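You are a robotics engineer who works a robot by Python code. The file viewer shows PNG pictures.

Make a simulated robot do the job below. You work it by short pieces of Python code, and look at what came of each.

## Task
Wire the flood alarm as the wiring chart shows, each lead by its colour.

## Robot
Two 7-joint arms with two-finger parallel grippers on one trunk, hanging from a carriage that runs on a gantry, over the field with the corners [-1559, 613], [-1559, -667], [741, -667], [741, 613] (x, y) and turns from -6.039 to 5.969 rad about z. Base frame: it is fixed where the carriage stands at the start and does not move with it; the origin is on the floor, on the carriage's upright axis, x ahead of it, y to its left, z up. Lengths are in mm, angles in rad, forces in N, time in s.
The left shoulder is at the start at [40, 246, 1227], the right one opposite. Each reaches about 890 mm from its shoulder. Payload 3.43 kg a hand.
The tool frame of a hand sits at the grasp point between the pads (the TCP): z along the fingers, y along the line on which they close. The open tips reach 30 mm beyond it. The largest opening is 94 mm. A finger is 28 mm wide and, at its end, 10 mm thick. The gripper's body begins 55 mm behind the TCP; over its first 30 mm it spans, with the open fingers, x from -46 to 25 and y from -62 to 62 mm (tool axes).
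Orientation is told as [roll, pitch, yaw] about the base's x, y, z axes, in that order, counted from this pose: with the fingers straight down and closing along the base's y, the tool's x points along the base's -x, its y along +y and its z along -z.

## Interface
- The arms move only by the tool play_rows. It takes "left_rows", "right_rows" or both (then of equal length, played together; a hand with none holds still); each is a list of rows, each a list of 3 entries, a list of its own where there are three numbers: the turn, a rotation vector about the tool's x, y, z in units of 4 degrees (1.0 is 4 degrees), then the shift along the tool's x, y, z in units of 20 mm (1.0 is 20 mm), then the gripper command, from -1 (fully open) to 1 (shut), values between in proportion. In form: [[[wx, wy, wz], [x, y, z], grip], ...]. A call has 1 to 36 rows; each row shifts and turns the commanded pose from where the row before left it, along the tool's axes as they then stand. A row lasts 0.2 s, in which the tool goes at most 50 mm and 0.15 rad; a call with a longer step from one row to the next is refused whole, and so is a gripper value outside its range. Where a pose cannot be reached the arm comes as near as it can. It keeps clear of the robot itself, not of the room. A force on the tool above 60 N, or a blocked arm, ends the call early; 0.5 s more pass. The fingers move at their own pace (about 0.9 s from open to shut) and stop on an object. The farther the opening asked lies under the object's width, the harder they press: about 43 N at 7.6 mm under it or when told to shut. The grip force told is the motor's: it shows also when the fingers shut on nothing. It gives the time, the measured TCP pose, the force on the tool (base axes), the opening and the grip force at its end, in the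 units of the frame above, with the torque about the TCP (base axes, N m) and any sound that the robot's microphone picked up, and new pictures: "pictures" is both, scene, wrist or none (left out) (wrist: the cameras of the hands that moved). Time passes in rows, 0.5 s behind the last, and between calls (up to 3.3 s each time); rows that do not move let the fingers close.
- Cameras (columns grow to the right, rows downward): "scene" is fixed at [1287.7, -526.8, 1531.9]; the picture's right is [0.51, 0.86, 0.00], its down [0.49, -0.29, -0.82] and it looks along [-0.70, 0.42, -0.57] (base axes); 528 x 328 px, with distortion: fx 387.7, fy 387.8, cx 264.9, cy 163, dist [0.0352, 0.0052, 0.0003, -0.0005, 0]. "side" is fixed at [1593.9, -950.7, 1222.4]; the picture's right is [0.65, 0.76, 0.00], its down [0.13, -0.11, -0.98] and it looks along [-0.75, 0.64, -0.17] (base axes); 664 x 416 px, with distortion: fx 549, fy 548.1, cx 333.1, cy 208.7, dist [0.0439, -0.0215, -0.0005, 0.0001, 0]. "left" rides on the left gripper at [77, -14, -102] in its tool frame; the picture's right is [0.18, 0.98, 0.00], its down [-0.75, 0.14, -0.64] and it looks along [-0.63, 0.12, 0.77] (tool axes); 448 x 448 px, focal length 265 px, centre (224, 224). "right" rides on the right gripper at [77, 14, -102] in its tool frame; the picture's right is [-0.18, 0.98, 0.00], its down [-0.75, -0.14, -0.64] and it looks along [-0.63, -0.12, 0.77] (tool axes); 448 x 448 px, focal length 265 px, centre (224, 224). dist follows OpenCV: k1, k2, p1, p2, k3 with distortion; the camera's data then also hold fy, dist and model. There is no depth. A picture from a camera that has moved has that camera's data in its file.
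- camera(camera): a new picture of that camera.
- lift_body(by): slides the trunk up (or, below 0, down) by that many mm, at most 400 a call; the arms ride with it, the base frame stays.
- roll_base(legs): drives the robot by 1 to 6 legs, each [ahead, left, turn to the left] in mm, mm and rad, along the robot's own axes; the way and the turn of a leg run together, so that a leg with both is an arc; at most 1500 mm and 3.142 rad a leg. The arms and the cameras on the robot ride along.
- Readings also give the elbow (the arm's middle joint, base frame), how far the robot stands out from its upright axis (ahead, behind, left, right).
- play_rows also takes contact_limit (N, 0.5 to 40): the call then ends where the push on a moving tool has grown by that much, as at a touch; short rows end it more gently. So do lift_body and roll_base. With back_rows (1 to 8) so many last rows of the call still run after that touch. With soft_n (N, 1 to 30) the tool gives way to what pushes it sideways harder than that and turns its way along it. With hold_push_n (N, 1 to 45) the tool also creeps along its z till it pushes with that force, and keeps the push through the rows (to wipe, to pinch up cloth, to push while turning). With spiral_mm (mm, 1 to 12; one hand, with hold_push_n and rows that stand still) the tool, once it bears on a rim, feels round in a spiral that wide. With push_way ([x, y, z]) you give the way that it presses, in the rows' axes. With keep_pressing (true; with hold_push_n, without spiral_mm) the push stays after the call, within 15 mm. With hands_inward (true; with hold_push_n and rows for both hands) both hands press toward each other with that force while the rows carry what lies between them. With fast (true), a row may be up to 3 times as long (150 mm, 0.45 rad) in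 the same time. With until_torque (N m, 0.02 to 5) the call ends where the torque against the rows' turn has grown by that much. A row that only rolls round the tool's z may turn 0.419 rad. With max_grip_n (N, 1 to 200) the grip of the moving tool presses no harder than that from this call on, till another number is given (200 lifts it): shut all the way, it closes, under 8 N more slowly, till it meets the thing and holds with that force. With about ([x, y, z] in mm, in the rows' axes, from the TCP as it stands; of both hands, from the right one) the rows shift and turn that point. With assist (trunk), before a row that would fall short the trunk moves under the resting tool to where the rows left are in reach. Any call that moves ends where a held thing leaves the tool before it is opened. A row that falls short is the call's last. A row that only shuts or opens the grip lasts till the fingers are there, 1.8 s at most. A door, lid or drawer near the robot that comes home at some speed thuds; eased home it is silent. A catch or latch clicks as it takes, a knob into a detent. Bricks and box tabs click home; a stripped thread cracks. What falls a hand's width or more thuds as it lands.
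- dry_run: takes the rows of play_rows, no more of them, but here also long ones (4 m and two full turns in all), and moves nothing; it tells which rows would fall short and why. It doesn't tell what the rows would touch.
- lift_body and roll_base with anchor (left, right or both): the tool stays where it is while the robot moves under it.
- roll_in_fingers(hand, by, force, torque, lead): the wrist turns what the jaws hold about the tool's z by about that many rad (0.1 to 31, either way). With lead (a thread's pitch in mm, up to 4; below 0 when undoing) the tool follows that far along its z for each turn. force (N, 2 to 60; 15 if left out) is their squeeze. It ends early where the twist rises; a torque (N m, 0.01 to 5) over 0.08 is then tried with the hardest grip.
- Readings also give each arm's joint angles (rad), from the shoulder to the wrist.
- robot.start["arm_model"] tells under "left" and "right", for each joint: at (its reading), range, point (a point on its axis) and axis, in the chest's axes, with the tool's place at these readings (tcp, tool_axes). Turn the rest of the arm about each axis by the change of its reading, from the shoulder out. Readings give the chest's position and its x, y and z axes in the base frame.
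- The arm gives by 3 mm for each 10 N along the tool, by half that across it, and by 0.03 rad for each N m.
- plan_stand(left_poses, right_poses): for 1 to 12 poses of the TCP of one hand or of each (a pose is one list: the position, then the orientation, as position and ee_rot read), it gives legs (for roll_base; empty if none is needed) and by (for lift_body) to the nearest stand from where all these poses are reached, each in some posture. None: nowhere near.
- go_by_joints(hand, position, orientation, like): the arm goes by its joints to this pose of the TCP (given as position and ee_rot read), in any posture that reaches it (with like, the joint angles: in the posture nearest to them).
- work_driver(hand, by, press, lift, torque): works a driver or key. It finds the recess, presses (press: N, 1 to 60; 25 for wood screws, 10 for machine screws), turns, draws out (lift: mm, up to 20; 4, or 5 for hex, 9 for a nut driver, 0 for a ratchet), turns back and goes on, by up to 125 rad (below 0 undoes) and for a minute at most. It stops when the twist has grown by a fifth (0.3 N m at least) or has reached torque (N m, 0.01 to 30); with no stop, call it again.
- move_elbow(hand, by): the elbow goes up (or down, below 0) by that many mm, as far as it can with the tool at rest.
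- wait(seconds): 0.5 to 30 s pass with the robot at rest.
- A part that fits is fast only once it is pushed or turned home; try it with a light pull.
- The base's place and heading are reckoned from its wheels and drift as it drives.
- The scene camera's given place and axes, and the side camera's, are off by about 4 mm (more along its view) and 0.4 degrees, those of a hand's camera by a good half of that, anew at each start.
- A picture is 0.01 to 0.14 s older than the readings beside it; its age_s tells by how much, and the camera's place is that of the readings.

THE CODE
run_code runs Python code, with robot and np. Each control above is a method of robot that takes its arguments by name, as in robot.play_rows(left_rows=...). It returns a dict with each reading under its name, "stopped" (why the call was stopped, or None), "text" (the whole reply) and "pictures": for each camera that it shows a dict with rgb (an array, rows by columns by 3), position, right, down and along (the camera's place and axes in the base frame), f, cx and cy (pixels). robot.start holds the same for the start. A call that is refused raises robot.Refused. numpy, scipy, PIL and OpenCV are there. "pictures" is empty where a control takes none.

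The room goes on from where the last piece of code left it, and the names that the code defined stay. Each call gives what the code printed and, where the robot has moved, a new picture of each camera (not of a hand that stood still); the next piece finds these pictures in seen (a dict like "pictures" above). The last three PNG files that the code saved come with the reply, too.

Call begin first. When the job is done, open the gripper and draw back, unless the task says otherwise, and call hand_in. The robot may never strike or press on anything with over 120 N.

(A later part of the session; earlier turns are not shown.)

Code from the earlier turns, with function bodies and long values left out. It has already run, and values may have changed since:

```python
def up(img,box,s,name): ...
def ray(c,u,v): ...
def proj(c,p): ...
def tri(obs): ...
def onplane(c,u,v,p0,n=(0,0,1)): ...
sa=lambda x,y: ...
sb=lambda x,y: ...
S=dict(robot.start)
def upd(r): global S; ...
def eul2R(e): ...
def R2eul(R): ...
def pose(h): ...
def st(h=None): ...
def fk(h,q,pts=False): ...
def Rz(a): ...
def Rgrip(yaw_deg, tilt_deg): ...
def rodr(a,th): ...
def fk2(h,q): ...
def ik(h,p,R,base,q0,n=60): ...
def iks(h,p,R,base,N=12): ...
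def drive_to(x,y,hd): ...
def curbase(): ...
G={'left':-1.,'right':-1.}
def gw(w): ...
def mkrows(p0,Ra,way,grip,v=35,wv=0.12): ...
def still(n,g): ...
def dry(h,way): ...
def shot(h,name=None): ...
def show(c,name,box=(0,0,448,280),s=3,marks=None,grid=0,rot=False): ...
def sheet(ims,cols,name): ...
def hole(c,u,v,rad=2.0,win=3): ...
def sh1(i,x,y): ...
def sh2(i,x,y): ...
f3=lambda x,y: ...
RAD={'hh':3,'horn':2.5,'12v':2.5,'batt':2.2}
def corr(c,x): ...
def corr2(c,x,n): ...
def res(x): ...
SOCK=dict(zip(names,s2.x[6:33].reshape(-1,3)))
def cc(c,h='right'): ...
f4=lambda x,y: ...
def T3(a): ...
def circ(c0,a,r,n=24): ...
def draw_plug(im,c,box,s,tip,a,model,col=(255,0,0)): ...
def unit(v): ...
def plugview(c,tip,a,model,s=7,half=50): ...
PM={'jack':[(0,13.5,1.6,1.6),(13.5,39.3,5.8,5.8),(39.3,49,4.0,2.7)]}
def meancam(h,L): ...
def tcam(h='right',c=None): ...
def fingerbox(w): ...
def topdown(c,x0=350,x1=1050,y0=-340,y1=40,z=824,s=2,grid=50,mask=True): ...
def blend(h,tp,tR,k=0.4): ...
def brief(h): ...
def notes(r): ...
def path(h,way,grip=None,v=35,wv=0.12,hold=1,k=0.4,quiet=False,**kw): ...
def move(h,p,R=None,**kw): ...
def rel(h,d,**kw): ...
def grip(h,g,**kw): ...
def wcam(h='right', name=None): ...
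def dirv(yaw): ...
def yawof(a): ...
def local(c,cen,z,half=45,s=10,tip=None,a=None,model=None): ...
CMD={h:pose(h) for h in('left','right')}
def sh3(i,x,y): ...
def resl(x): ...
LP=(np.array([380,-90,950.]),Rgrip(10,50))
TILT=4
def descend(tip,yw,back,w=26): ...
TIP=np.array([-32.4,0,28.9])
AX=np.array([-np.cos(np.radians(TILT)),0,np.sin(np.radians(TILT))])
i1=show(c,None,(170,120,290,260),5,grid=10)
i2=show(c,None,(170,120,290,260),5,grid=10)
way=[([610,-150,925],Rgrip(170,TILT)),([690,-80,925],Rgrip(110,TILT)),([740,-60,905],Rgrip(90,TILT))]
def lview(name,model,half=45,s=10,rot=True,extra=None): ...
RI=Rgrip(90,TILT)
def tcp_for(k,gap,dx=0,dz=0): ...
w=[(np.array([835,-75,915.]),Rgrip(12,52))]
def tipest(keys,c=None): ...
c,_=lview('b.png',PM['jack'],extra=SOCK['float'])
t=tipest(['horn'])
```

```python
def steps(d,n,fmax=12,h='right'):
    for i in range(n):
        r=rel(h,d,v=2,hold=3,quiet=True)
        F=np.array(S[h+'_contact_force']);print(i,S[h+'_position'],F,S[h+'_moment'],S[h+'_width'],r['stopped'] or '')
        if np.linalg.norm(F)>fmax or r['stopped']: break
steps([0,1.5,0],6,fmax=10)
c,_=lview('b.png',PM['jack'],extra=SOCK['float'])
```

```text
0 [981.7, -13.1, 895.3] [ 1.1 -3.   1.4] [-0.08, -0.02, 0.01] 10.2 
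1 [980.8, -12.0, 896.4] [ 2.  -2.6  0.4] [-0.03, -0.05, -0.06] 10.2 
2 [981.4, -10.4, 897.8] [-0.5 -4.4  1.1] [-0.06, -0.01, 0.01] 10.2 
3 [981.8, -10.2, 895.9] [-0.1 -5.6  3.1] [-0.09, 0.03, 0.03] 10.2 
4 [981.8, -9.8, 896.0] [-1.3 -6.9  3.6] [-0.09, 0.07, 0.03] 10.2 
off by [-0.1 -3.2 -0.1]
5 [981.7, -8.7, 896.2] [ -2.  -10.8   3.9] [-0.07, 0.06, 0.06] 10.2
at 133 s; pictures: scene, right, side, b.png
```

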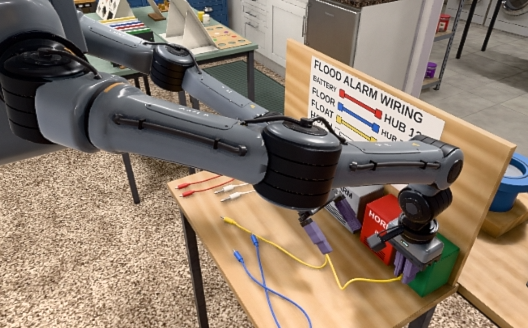

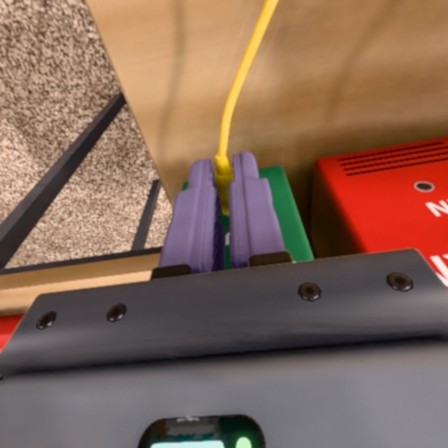

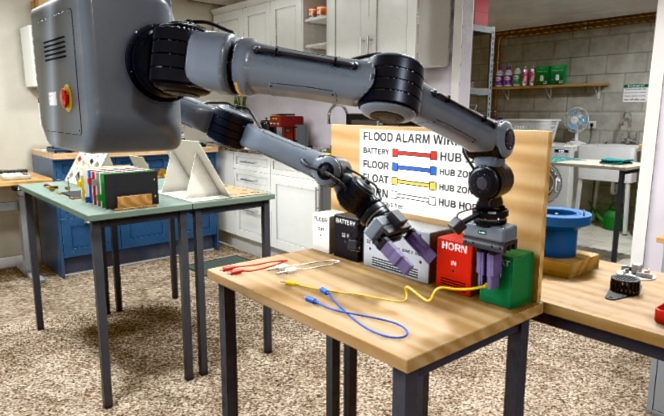

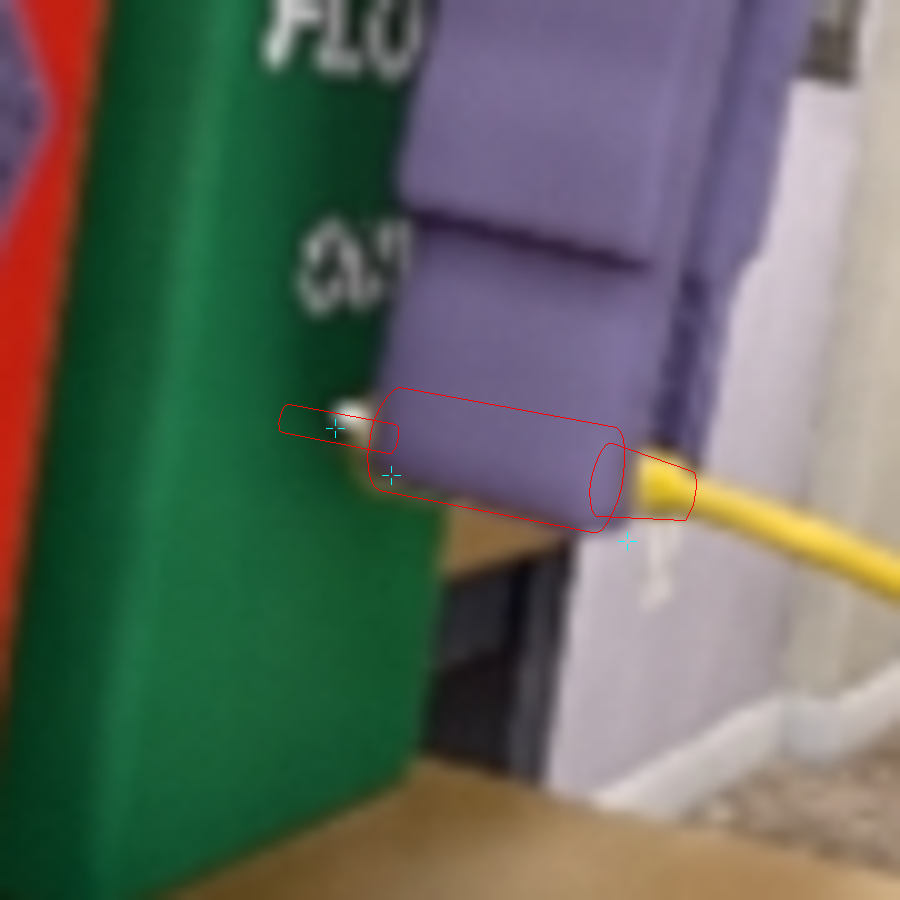

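```python
def depth(k):
    p,R=pose('right');return (p+R@TIP-SOCK[k])[1]
def push(k,n,fmax=20,step=1.2,h='right'):
    for i in range(n):
        F=np.array(S[h+'_contact_force']);lat=np.clip(np.array([F[0],0,F[2]])*0.13,-.7,.7)
        G_=G[h];p0,Ra=CMD[h];d=lat+[0,step,0]
        r=upd(robot.play_rows(**{h+'_rows':[[[0,0,0],(Ra.T@d/20).tolist(),G_]]+still(3,G_)}));CMD[h]=(p0+d,Ra);notes(r)
        F=np.array(S[h+'_contact_force']);print(i,S[h+'_position'],'depth %.1f'%depth(k),F,S[h+'_moment'],S[h+'_ee_rot'],S[h+'_width'])
        if -F[1]>fmax or np.hypot(F[0],F[2])>12 or r['stopped']: break
push('float',10,fmax=19)
c,_=lview('b.png',PM['jack'],extra=SOCK['float'])
c=wcam();show(c,'a.png',(170,120,290,260),5,grid=10)
```

```text
0 [982.7, -8.6, 898.0] depth 7.0 [ -1.8 -12.    4.2] [-0.14, 0.03, 0.03] [0.003, -0.056, 1.569] 10.2
1 [981.4, -6.7, 896.2] depth 8.9 [-0.7 -9.4  1.5] [-0.23, 0.03, 0.04] [0.001, -0.056, 1.567] 10.2
  >> heard: snap
2 [981.6, -5.5, 897.1] depth 10.1 [-2.1 -8.4  0.8] [-0.2, 0.03, 0.04] [0.001, -0.056, 1.567] 10.2
3 [981.2, -4.2, 896.3] depth 11.3 [ 0.3 -9.5  2.1] [-0.19, 0.02, 0.03] [0.001, -0.055, 1.567] 10.2
4 [981.2, -4.2, 896.4] depth 11.3 [ 0.4 -8.2  0.7] [-0.21, 0.02, 0.0] [-0.001, -0.054, 1.564] 10.2
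5 [981.2, -4.1, 896.5] depth 11.4 [ -0.4 -11.4   1. ] [-0.28, -0.01, 0.01] [0.0, -0.053, 1.566] 10.2
6 [981.2, -4.0, 896.5] depth 11.4 [ -0.5 -14.1   2.1] [-0.28, 0.01, 0.06] [0.0, -0.05, 1.566] 10.2
7 [981.2, -3.9, 896.6] depth 11.4 [  0.3 -17.7   3.3] [-0.3, 0.01, 0.04] [0.0, -0.046, 1.566] 10.2
8 [981.3, -3.9, 896.7] depth 11.3 [ -1.6 -19.4   3.5] [-0.3, 0.05, 0.05] [0.001, -0.043, 1.566] 10.2
at 141 s; pictures: scene, right, side, b.png, a.png
```

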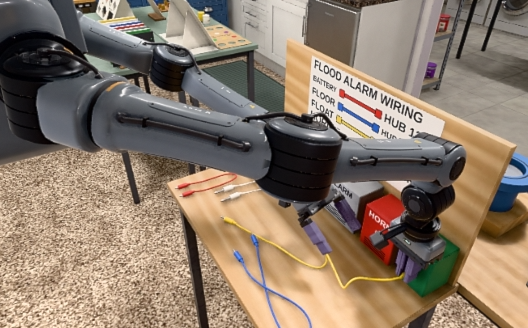

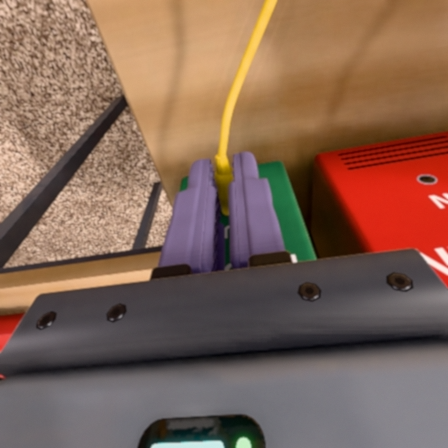

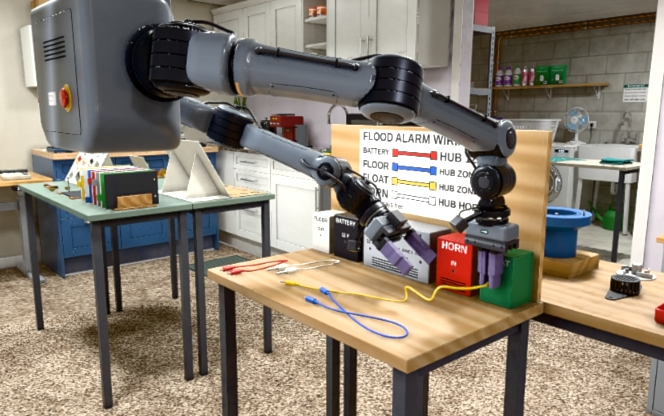

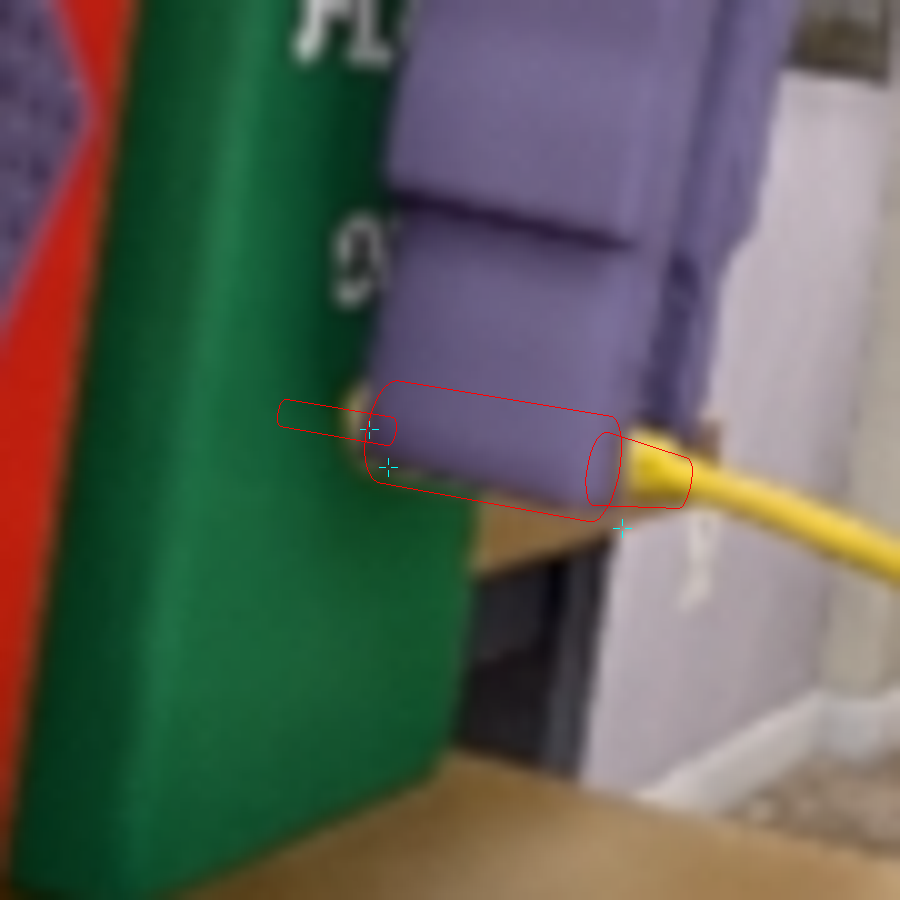

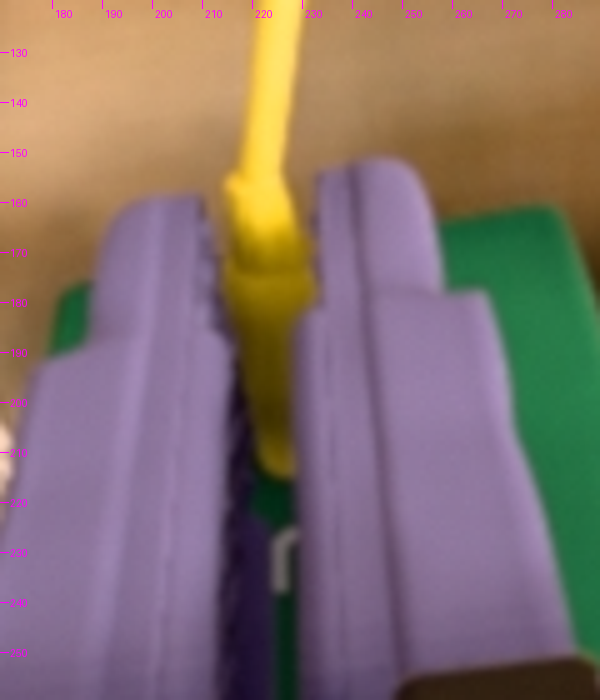

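```python
def unload(h='right',target=1.5):
    for i in range(8):
        F=np.array(S[h+'_contact_force'])
        if -F[1]<target and np.hypot(F[0],F[2])<2.5: break
        d=np.array([np.clip(F[0]*.12,-.6,.6),np.clip((F[1]+.5)*0.25,-3,0),np.clip(F[2]*.12,-.6,.6)]);p0,Ra=CMD[h]
        r=upd(robot.play_rows(**{h+'_rows':[[[0,0,0],(Ra.T@d/20).tolist(),G[h]]]+still(3,G[h])}));CMD[h]=(p0+d,Ra);notes(r)
        print('  unload',S[h+'_position'],S[h+'_contact_force'])
unload()
grip('right',gw(28))
c=wcam();show(c,'a.png',(170,120,290,260),6,grid=10)
CMD['right']=pose('right')
r=rel('right',[0,-6,38],v=10)
c=wcam('left');m=proj(c,SOCK['float']+[0,-15,0]).round().astype(int)
show(c,'b.png',(m[0]-40,m[1]-40,m[0]+40,m[1]+40),11,rot=True)
```

```text
unload [981.2, -4.0, 896.6] [0.3, -14.8, 0.6]
  unload [981.1, -4.2, 896.4] [1.7, -6.8, -2.3]
  unload [981.1, -4.3, 896.3] [1.5, -3.5, -2.2]
  unload [981.1, -4.3, 896.2] [2.3, -1.9, -4.3]
  unload [981.2, -4.4, 896.2] [1.7, -0.1, -4.9]
  unload [981.2, -4.4, 896.2] [1.9, -3.1, -2.8]
  unload [981.2, -4.4, 896.2] [1.7, -3.0, -3.0]
  unload [981.1, -4.4, 896.1] [3.5, -0.7, -3.1]
right p [982.2, -3.3, 896.1] rot [0.005, -0.066, 1.563] F [0.6, 0.3, -0.4] M [-0.02, 0.0, 0.03] w 28.3 g 0.0 stop: None
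right p [982.6, -10.6, 935.3] rot [0.005, -0.066, 1.563] F [0.1, 0.2, 0.4] M [0.03, -0.03, 0.0] w 28.3 g 0.2 stop: None
at 152 s; pictures: scene, right, side, a.png, b.png
```

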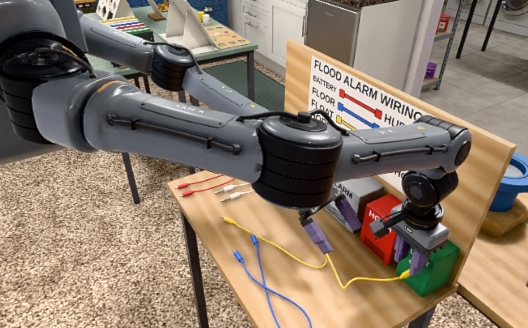

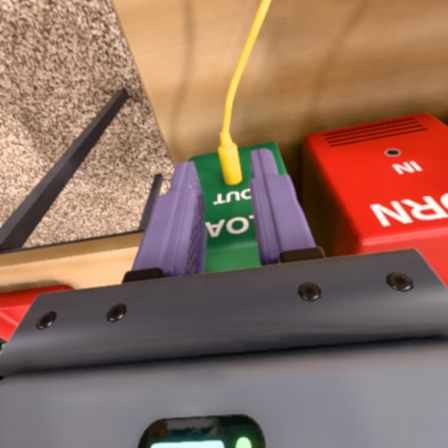

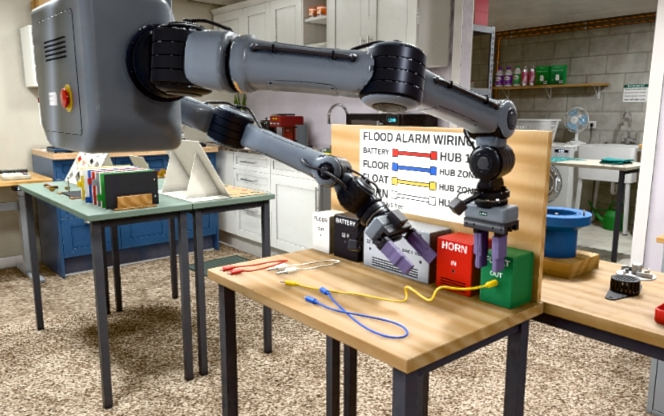

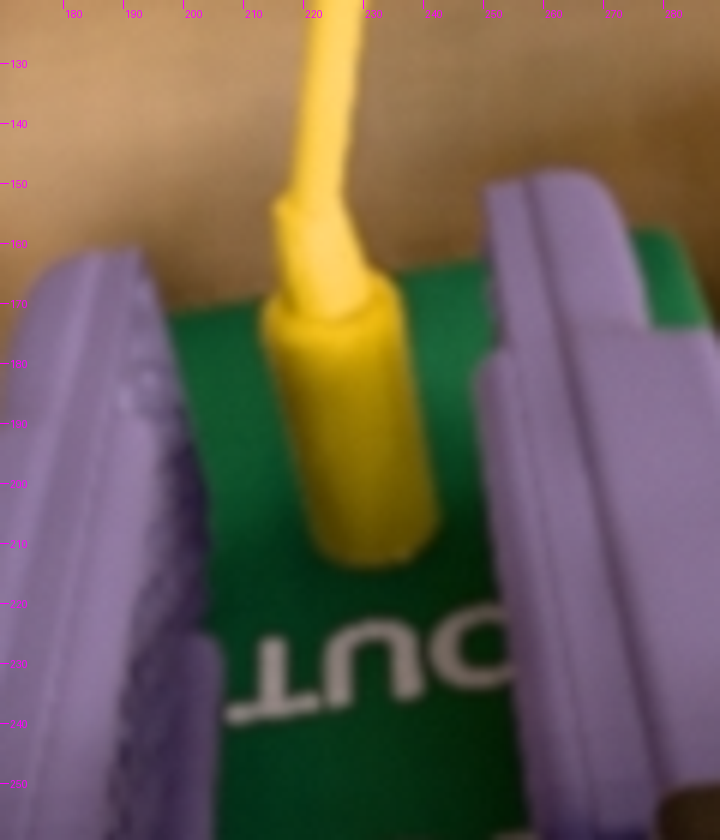

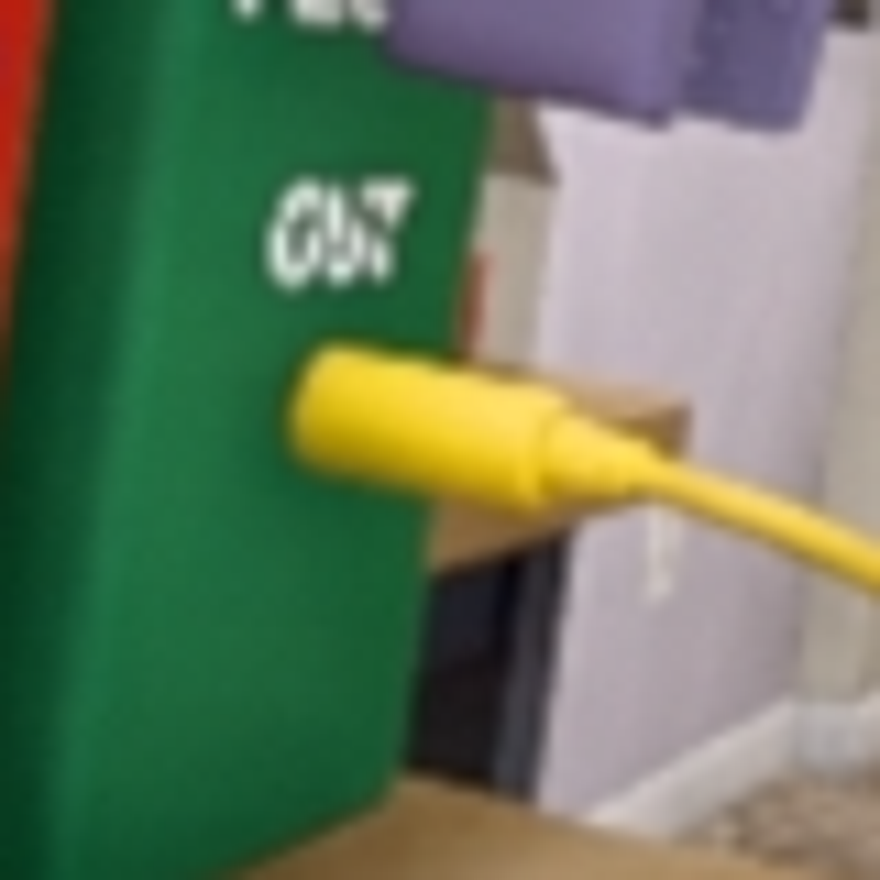

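```python
path('left',[([700,-90,940],Rgrip(10,52))],quiet=True)
w=[(np.array([960,-30,965.]),Rgrip(130,0)),(np.array([935,5,975.]),Rgrip(180,0))];print(dry('right',w))
r=path('right',w,grip=gw(50),v=20,contact_limit=8)
c=wcam();print(c['position']);m=proj(c,SOCK['float']+[0,-15,0]).round().astype(int)
show(c,'a.png',(m[0]-40,m[1]-40,m[0]+40,m[1]+40),11,marks=proj(c,SOCK['float']))
```

```text
every row is in reach
right p [934.6, 4.1, 975.9] rot [-0.006, 0.0, -3.14] F [-0.1, -0.3, -0.7] M [-0.03, 0.0, -0.01] w 50.4 g 0.0 stop: None
[1007.8   -8.4 1073. ]
at 158 s; pictures: scene, right, left, side, a.png
```

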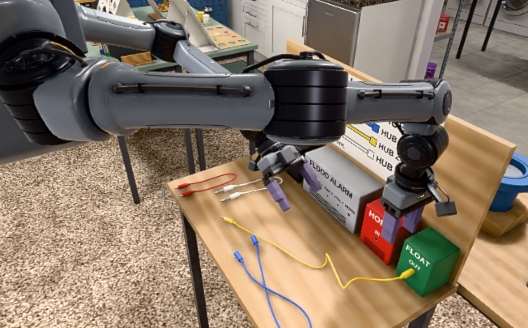

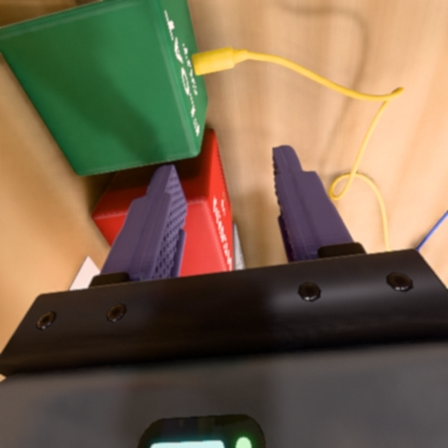

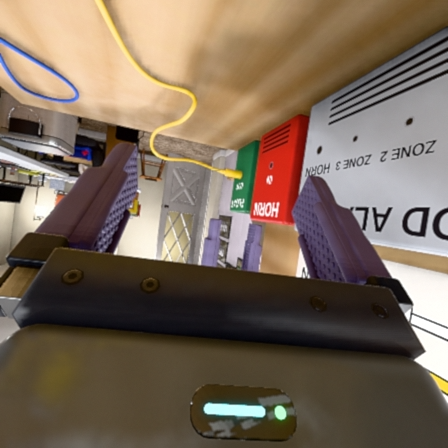

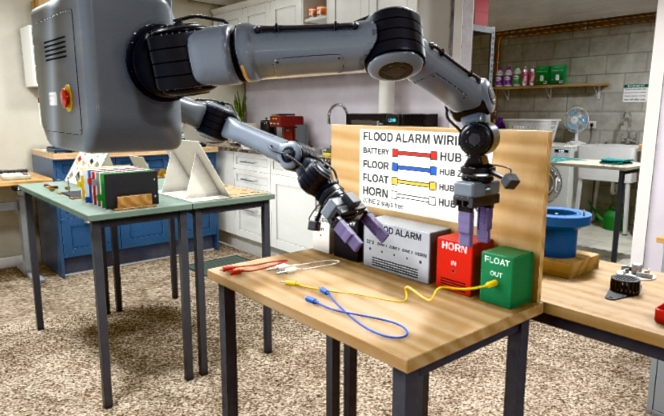

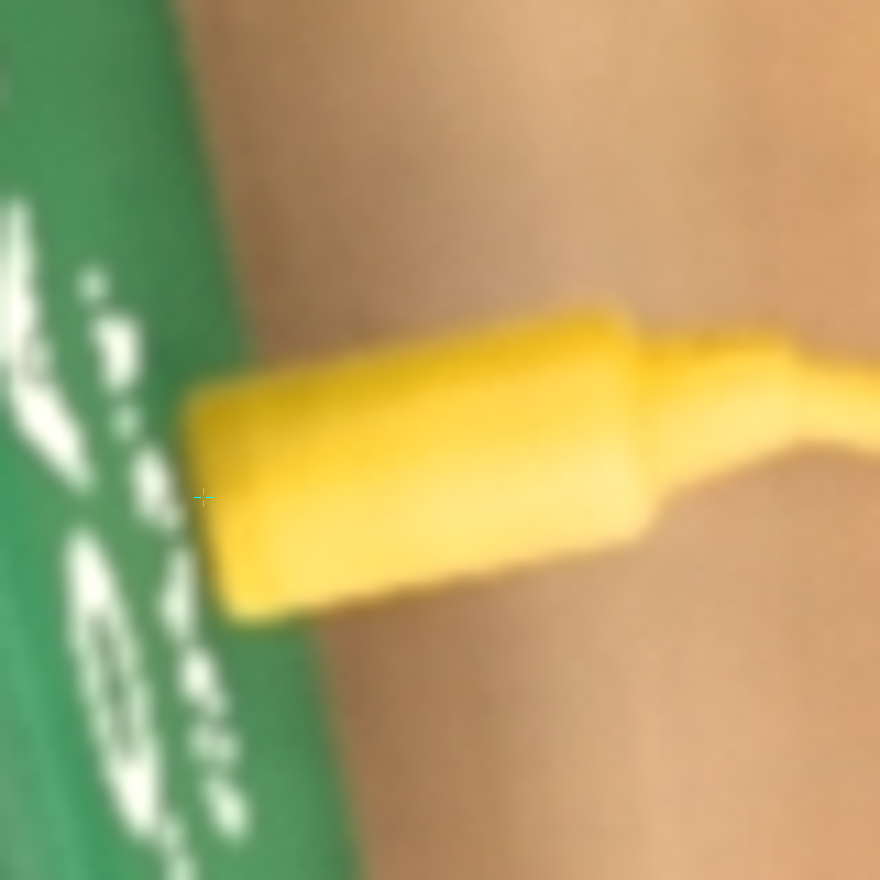

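```python
path('left',[LP],quiet=True)
def hover(tip,yw,model,z=826.2,back=33,w=30,via=[]):
    tip=np.array([tip[0],tip[1],z]);g=tip-dirv(yw)*back
    way=list(via)+[(np.array([g[0],g[1],925.]),Rgrip(yw,TILT)),(np.array([g[0],g[1],884.]),Rgrip(yw,TILT))]
    d=dry('right',way)
    if 'every row' not in d: print(d);return
    path('right',way,grip=gw(w),v=30)
    c=wcam();im,L=local(c,tip-dirv(yw)*25,z,tip=tip,a=dirv(yw),model=model);im.save('a.png');return L
L=hover((569,-236),205,PM['jack'],via=[(np.array([900,-90,975.]),Rgrip(180,0))])
```

```text
right p [600.1, -223.3, 882.8] rot [0.005, -0.066, -2.703] F [0.5, 0.1, 0.3] M [-0.02, 0.0, 0.05] w 30.6 g 0.0 stop: None
at 164 s; pictures: scene, right, left, side, a.png
```

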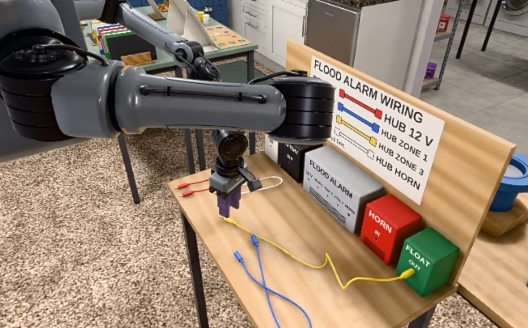

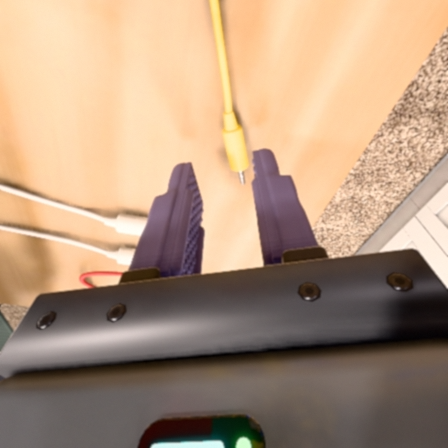

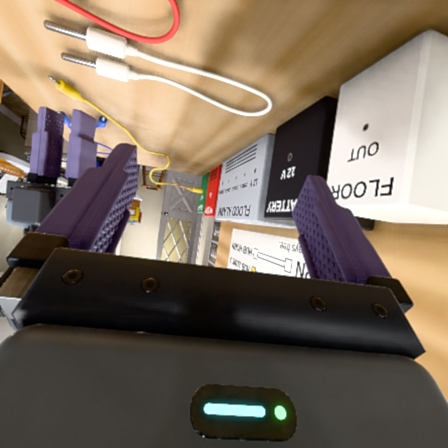

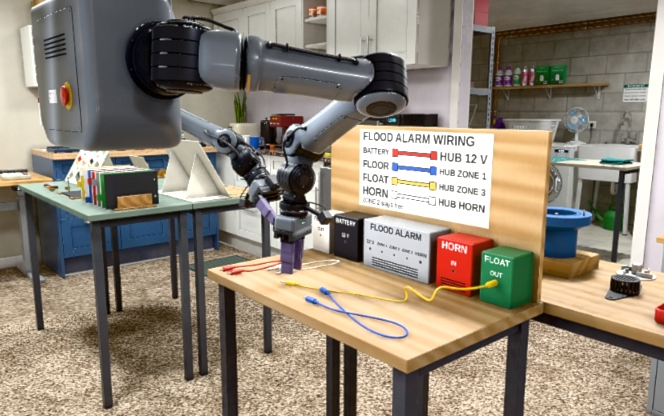

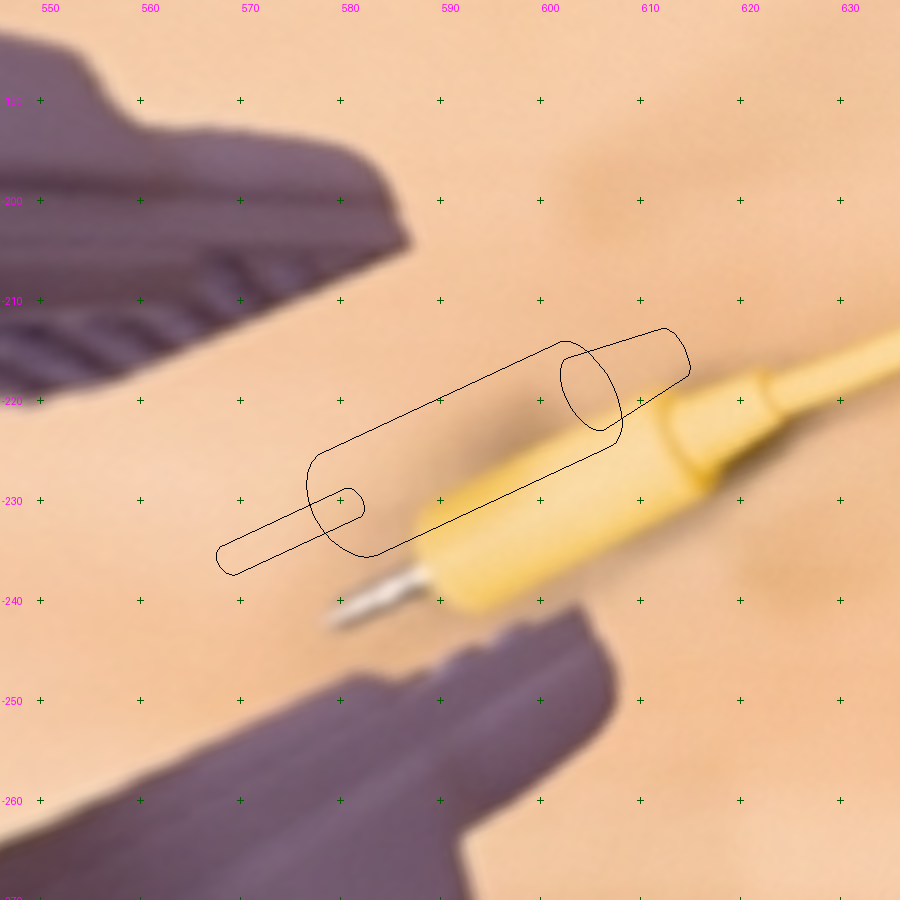

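```python
def precheck(tip,yw,model):
    c=wcam('right','pre');im,L=local(c,tip-dirv(yw)*model[-1][1]/2,tip[2],half=38,s=12,tip=tip,a=dirv(yw),model=model);im.save('a.png')
    print(c['tcp'],'tip in tool',c['R'].T@(tip-c['tcp']),'axis',c['R'].T@dirv(yw));return c,L
tip=np.array([579.7,-241.8,826.2]);yw=206.5
r=descend(tip,yw,33.8)
c,L=precheck(tip,yw,PM['jack'])
```

```text
right p [610.5, -226.6, 851.0] rot [-0.003, -0.068, -2.679] F [-0.4, -0.1, 0.3] M [0.01, -0.03, -0.02] w 26.5 g 0.2 stop: None
[ 610.48 -226.76  851.08] tip in tool [-32.49  -0.2   27.15] axis [-1.    0.    0.07]
at 167 s; pictures: scene, right, side, a.png
```

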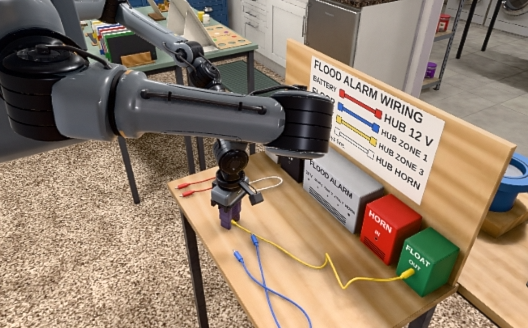

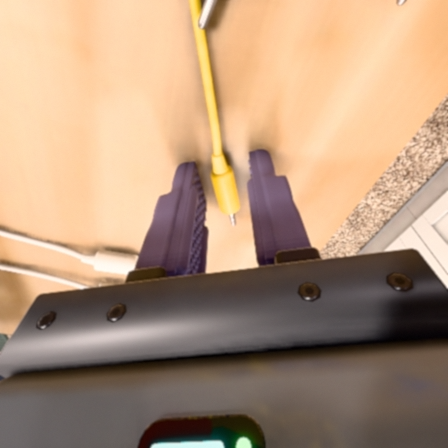

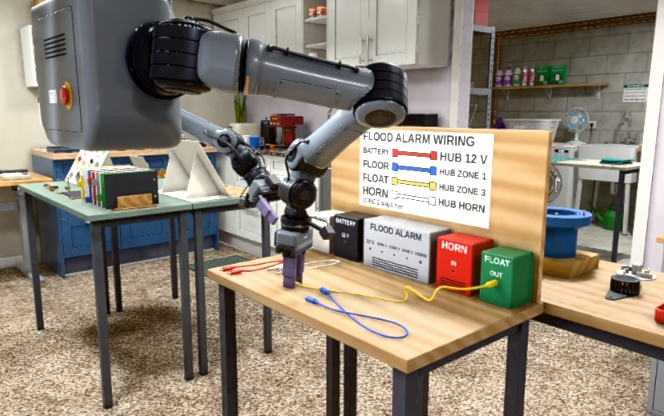

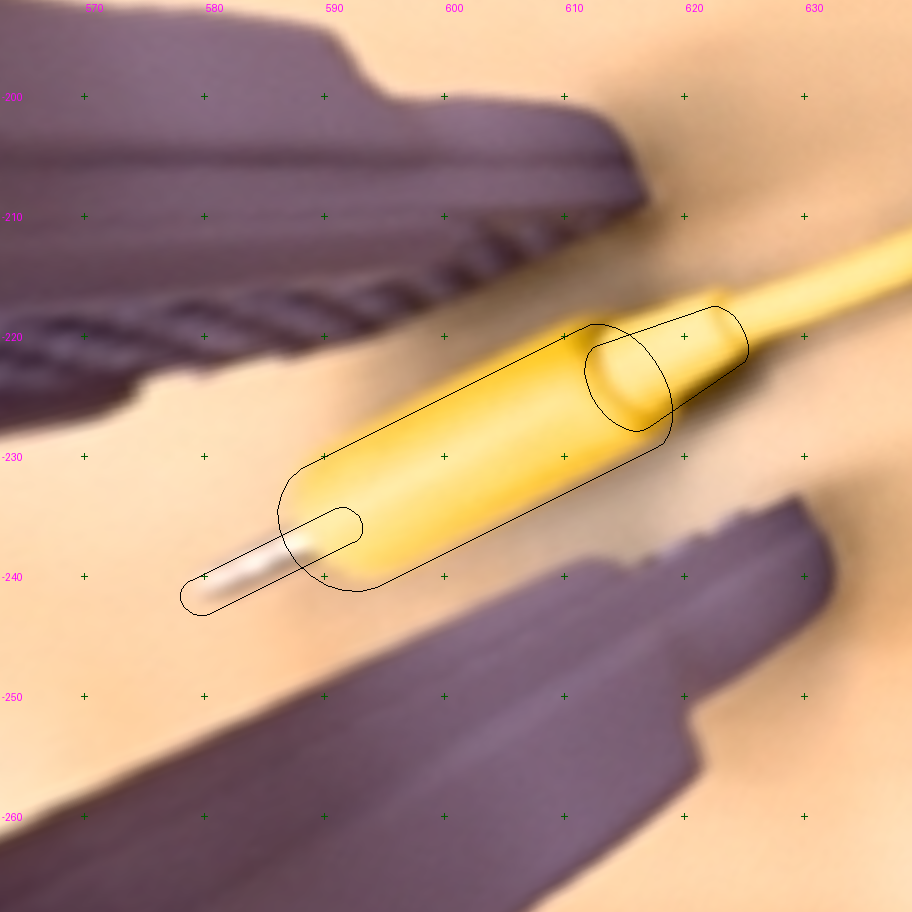

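```python
TIP=np.array([-32.0,0,27.9])
r=grip('right',1.0)
r=rel('right',[0,0,55],v=10,quiet=True)
way=[([640,-170,925],Rgrip(170,TILT)),([700,-90,925],Rgrip(110,TILT)),(tcp_for('z3',25,0,8),RI),(tcp_for('z3',8),RI)]
r=path('right',way,v=15,wv=0.08,hold=2)
r=path('left',[([600,-72,915],Rgrip(10,52))],quiet=True)
c,_=lview('b.png',PM['jack'],extra=SOCK['z3'])
c=wcam();t=tipest(['z1','12v'],c);print('tip',t-SOCK['z3'],c['tcp']+c['R']@TIP-SOCK['z3'])
show(c,'a.png',(60,120,448,280),3.5,marks=proj(c,np.array(list(SOCK.values()))),grid=20)
```

```text
right p [610.5, -226.6, 851.0] rot [-0.003, -0.068, -2.681] F [0.2, 1.5, -0.1] M [0.01, 0.03, 0.02] w 10.4 g 43.1 stop: None
off by [-2.67 -1.83 -0.3 ]
right p [734.7, -25.3, 894.8] rot [0.0, -0.069, 1.573] F [-0.7, -0.1, -0.7] M [0.02, -0.01, 0.0] w 10.4 g 43.2 stop: None
  z1 [372.69 215.44] [0.2  0.   0.19]
  12v [446.44 204.69] [ 0.76  0.   -0.38]
tip [-1.76 -8.15 -0.44] [-1.28 -8.15 -0.54]
at 178 s; pictures: scene, right, left, side, b.png, a.png
```

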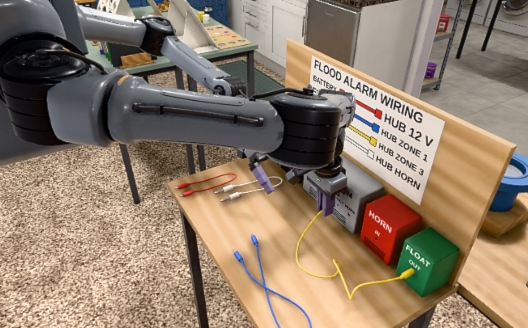

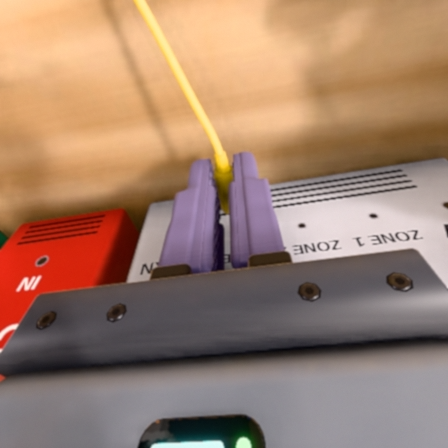

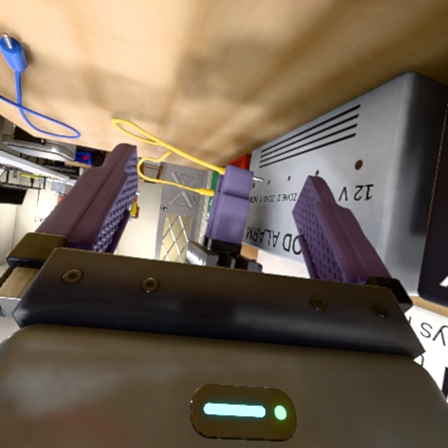

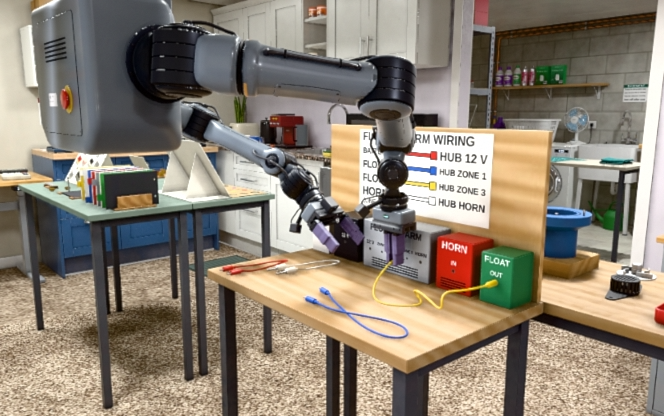

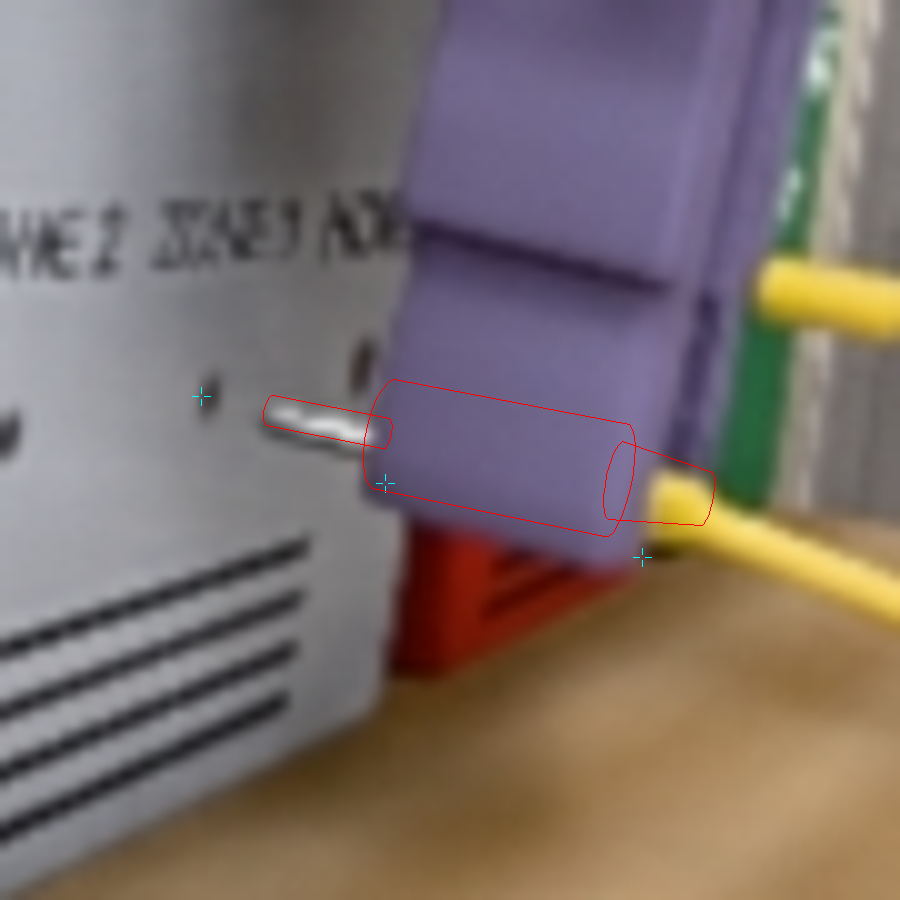

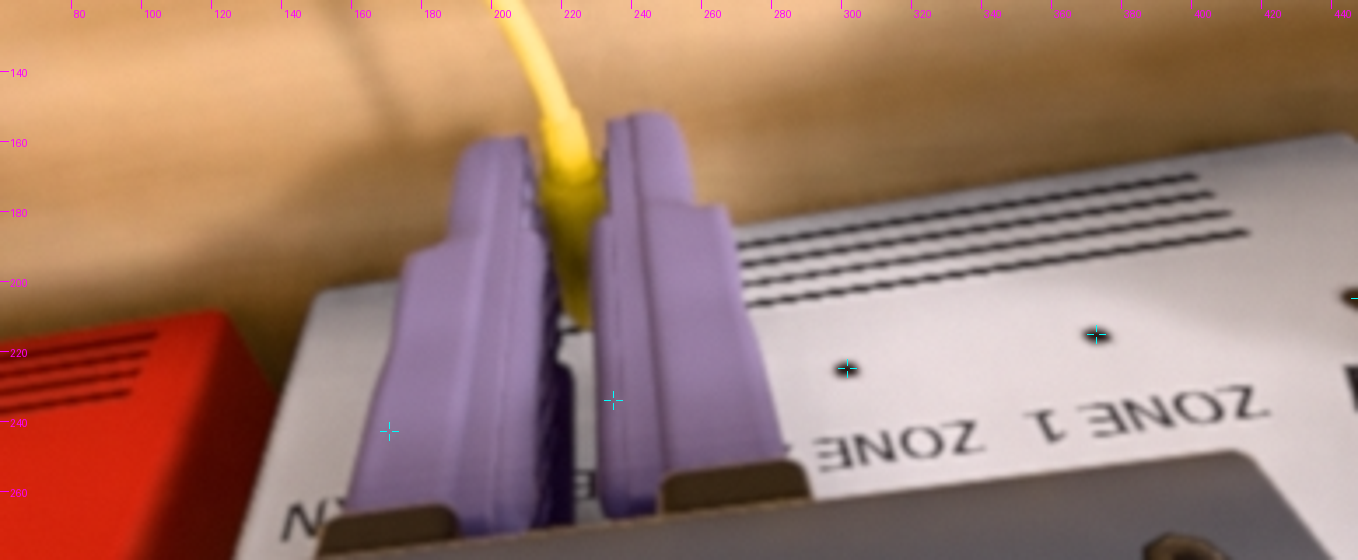

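```python
r=rel('right',[1.3,5,0.8],v=2,hold=2)
c=wcam();t=tipest(['z2','z1'],c);print('tip',t-SOCK['z3'])
c,_=lview('b.png',PM['jack'],extra=SOCK['z3'])
```

```text
right p [738.4, -18.4, 895.3] rot [0.0, -0.07, 1.573] F [0.7, 0.3, 0.1] M [0.02, 0.02, 0.01] w 10.4 g 42.6 stop: None
  z2 [303.81 218.06] [ 0.42 -0.    0.11]
  z1 [376.44 207.94] [0.31 0.   0.09]
tip [ 0.15 -3.49  0.46]
at 179 s; pictures: scene, right, side, b.png
```

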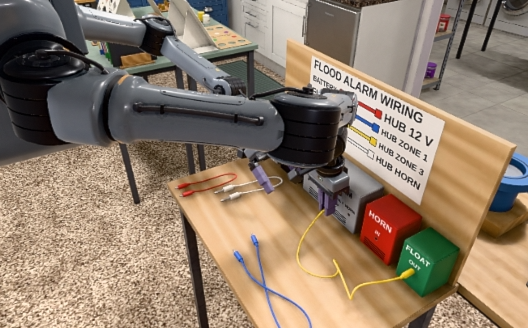

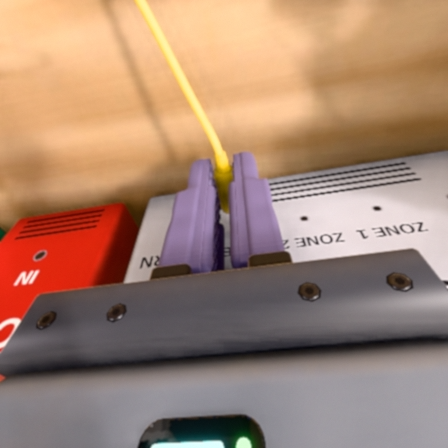

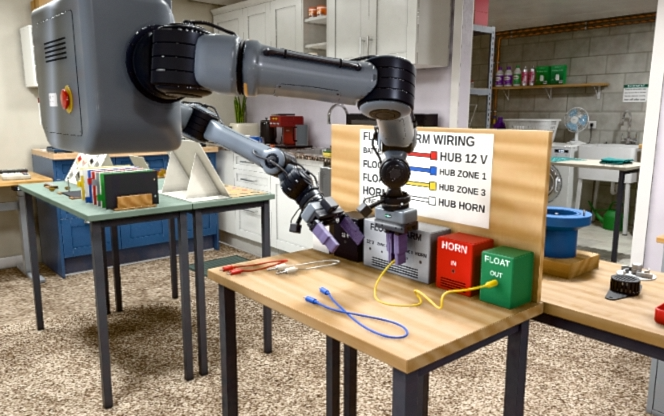

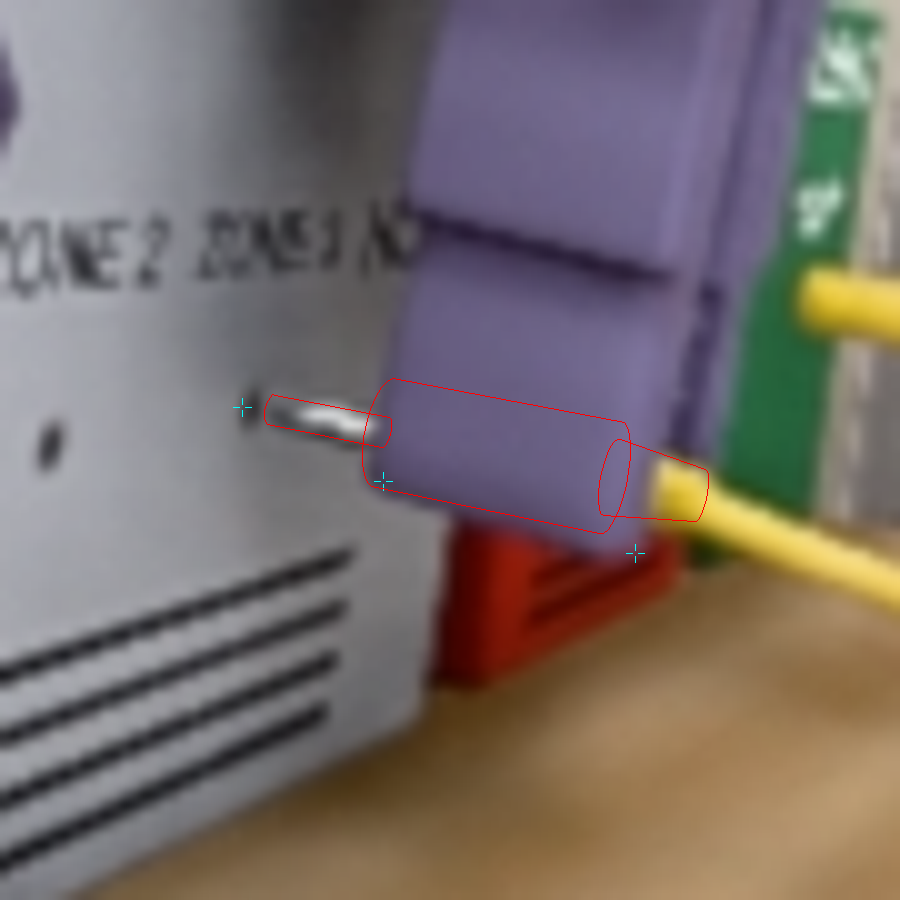

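```python
def insert(k,n=24,fmax=19,step=1.3,h='right',shallow=3.0,fsh=8):
    snap=False
    for i in range(n):
        F=np.array(S[h+'_contact_force']);lat=np.array([F[0],0,F[2]]);lat=np.clip(np.sign(lat)*np.maximum(abs(lat)-.5,0)*0.15,-.7,.7)
        G_=G[h];p0,Ra=CMD[h];d=lat+[0,step,0]
        r=upd(robot.play_rows(**{h+'_rows':[[[0,0,0],(Ra.T@d/20).tolist(),G_]]+still(3,G_)}));CMD[h]=(p0+d,Ra);notes(r)
        snap|='heard' in r['text']
        F=np.array(S[h+'_contact_force']);dp=depth(k);print(i,S[h+'_position'],'depth %.1f'%dp,F,S[h+'_moment'],S[h+'_width'])
        if -F[1]>fmax or np.hypot(F[0],F[2])>12 or r['stopped']: break
        if dp<shallow and -F[1]>fsh: print('on the face?');break
    return snap
snap=insert('z3')
c,_=lview('b.png',PM['jack'],extra=SOCK['z3'])
```

```text
0 [737.6, -17.7, 895.5] depth -2.2 [ 0.2  0.8 -0.3] [0.0, 0.01, 0.0] 10.4
1 [736.6, -16.2, 894.3] depth -0.7 [ 0.6  0.  -0.5] [0.02, -0.03, 0.0] 10.4
2 [738.3, -16.3, 894.8] depth -0.8 [-0.2 -0.6  0.6] [-0.02, -0.04, -0.01] 10.4
3 [738.3, -15.9, 894.8] depth -0.5 [ 0.4 -2.2  1.3] [-0.04, -0.01, -0.03] 10.4
4 [736.8, -13.3, 895.4] depth 2.1 [ 1.3 -2.5  0.9] [-0.05, -0.02, -0.05] 10.4
5 [738.2, -12.7, 895.1] depth 2.7 [-0.3 -3.7  2.4] [-0.02, 0.0, -0.03] 10.4
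6 [739.7, -10.7, 894.7] depth 4.7 [ 1.7 -2.9 -0.7] [-0.08, -0.02, -0.01] 10.4
7 [738.9, -10.1, 894.6] depth 5.3 [ 0.6 -3.2  1.4] [-0.06, -0.07, -0.03] 10.4
8 [739.0, -9.9, 894.7] depth 5.4 [-0.3 -3.6 -0.2] [-0.09, 0.0, 0.0] 10.4
9 [739.5, -8.3, 895.4] depth 7.0 [-0.7 -5.8  0.7] [-0.16, 0.01, -0.01] 10.4
10 [736.8, -8.1, 895.7] depth 7.2 [-0.8 -7.7  3.7] [-0.09, 0.0, -0.01] 10.4
11 [739.3, -6.9, 894.5] depth 8.3 [-0.1 -8.9  1.9] [-0.19, 0.02, -0.01] 10.4
12 [739.3, -6.4, 894.6] depth 8.7 [ -0.9 -10.1   1.9] [-0.19, 0.0, 0.02] 10.4
13 [737.3, -6.3, 895.7] depth 8.8 [  1.1 -11.8   2.9] [-0.2, 0.0, -0.02] 10.4
  >> heard: snap
14 [737.9, -4.0, 895.9] depth 11.2 [ 0.7 -8.8  1.4] [-0.18, -0.01, -0.01] 10.4
15 [740.0, -3.8, 895.8] depth 11.3 [-1.3 -8.6 -0.7] [-0.22, 0.0, 0.0] 10.4
16 [737.8, -2.3, 896.0] depth 12.8 [  1.3 -10.2   0.5] [-0.24, -0.03, -0.03] 10.4
17 [737.8, -2.3, 896.0] depth 12.8 [  0.6 -14.8   4.6] [-0.21, -0.03, -0.02] 10.4
18 [737.8, -2.2, 896.1] depth 12.8 [  0.7 -17.3   3.6] [-0.29, -0.02, 0.0] 10.4
19 [737.9, -2.1, 896.1] depth 12.8 [ -0.5 -18.8   4.1] [-0.29, -0.01, -0.03] 10.4
20 [737.9, -2.0, 896.2] depth 12.8 [  0.7 -20.8   2. ] [-0.36, -0.04, -0.03] 10.4
at 198 s; pictures: scene, right, side, b.png
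```

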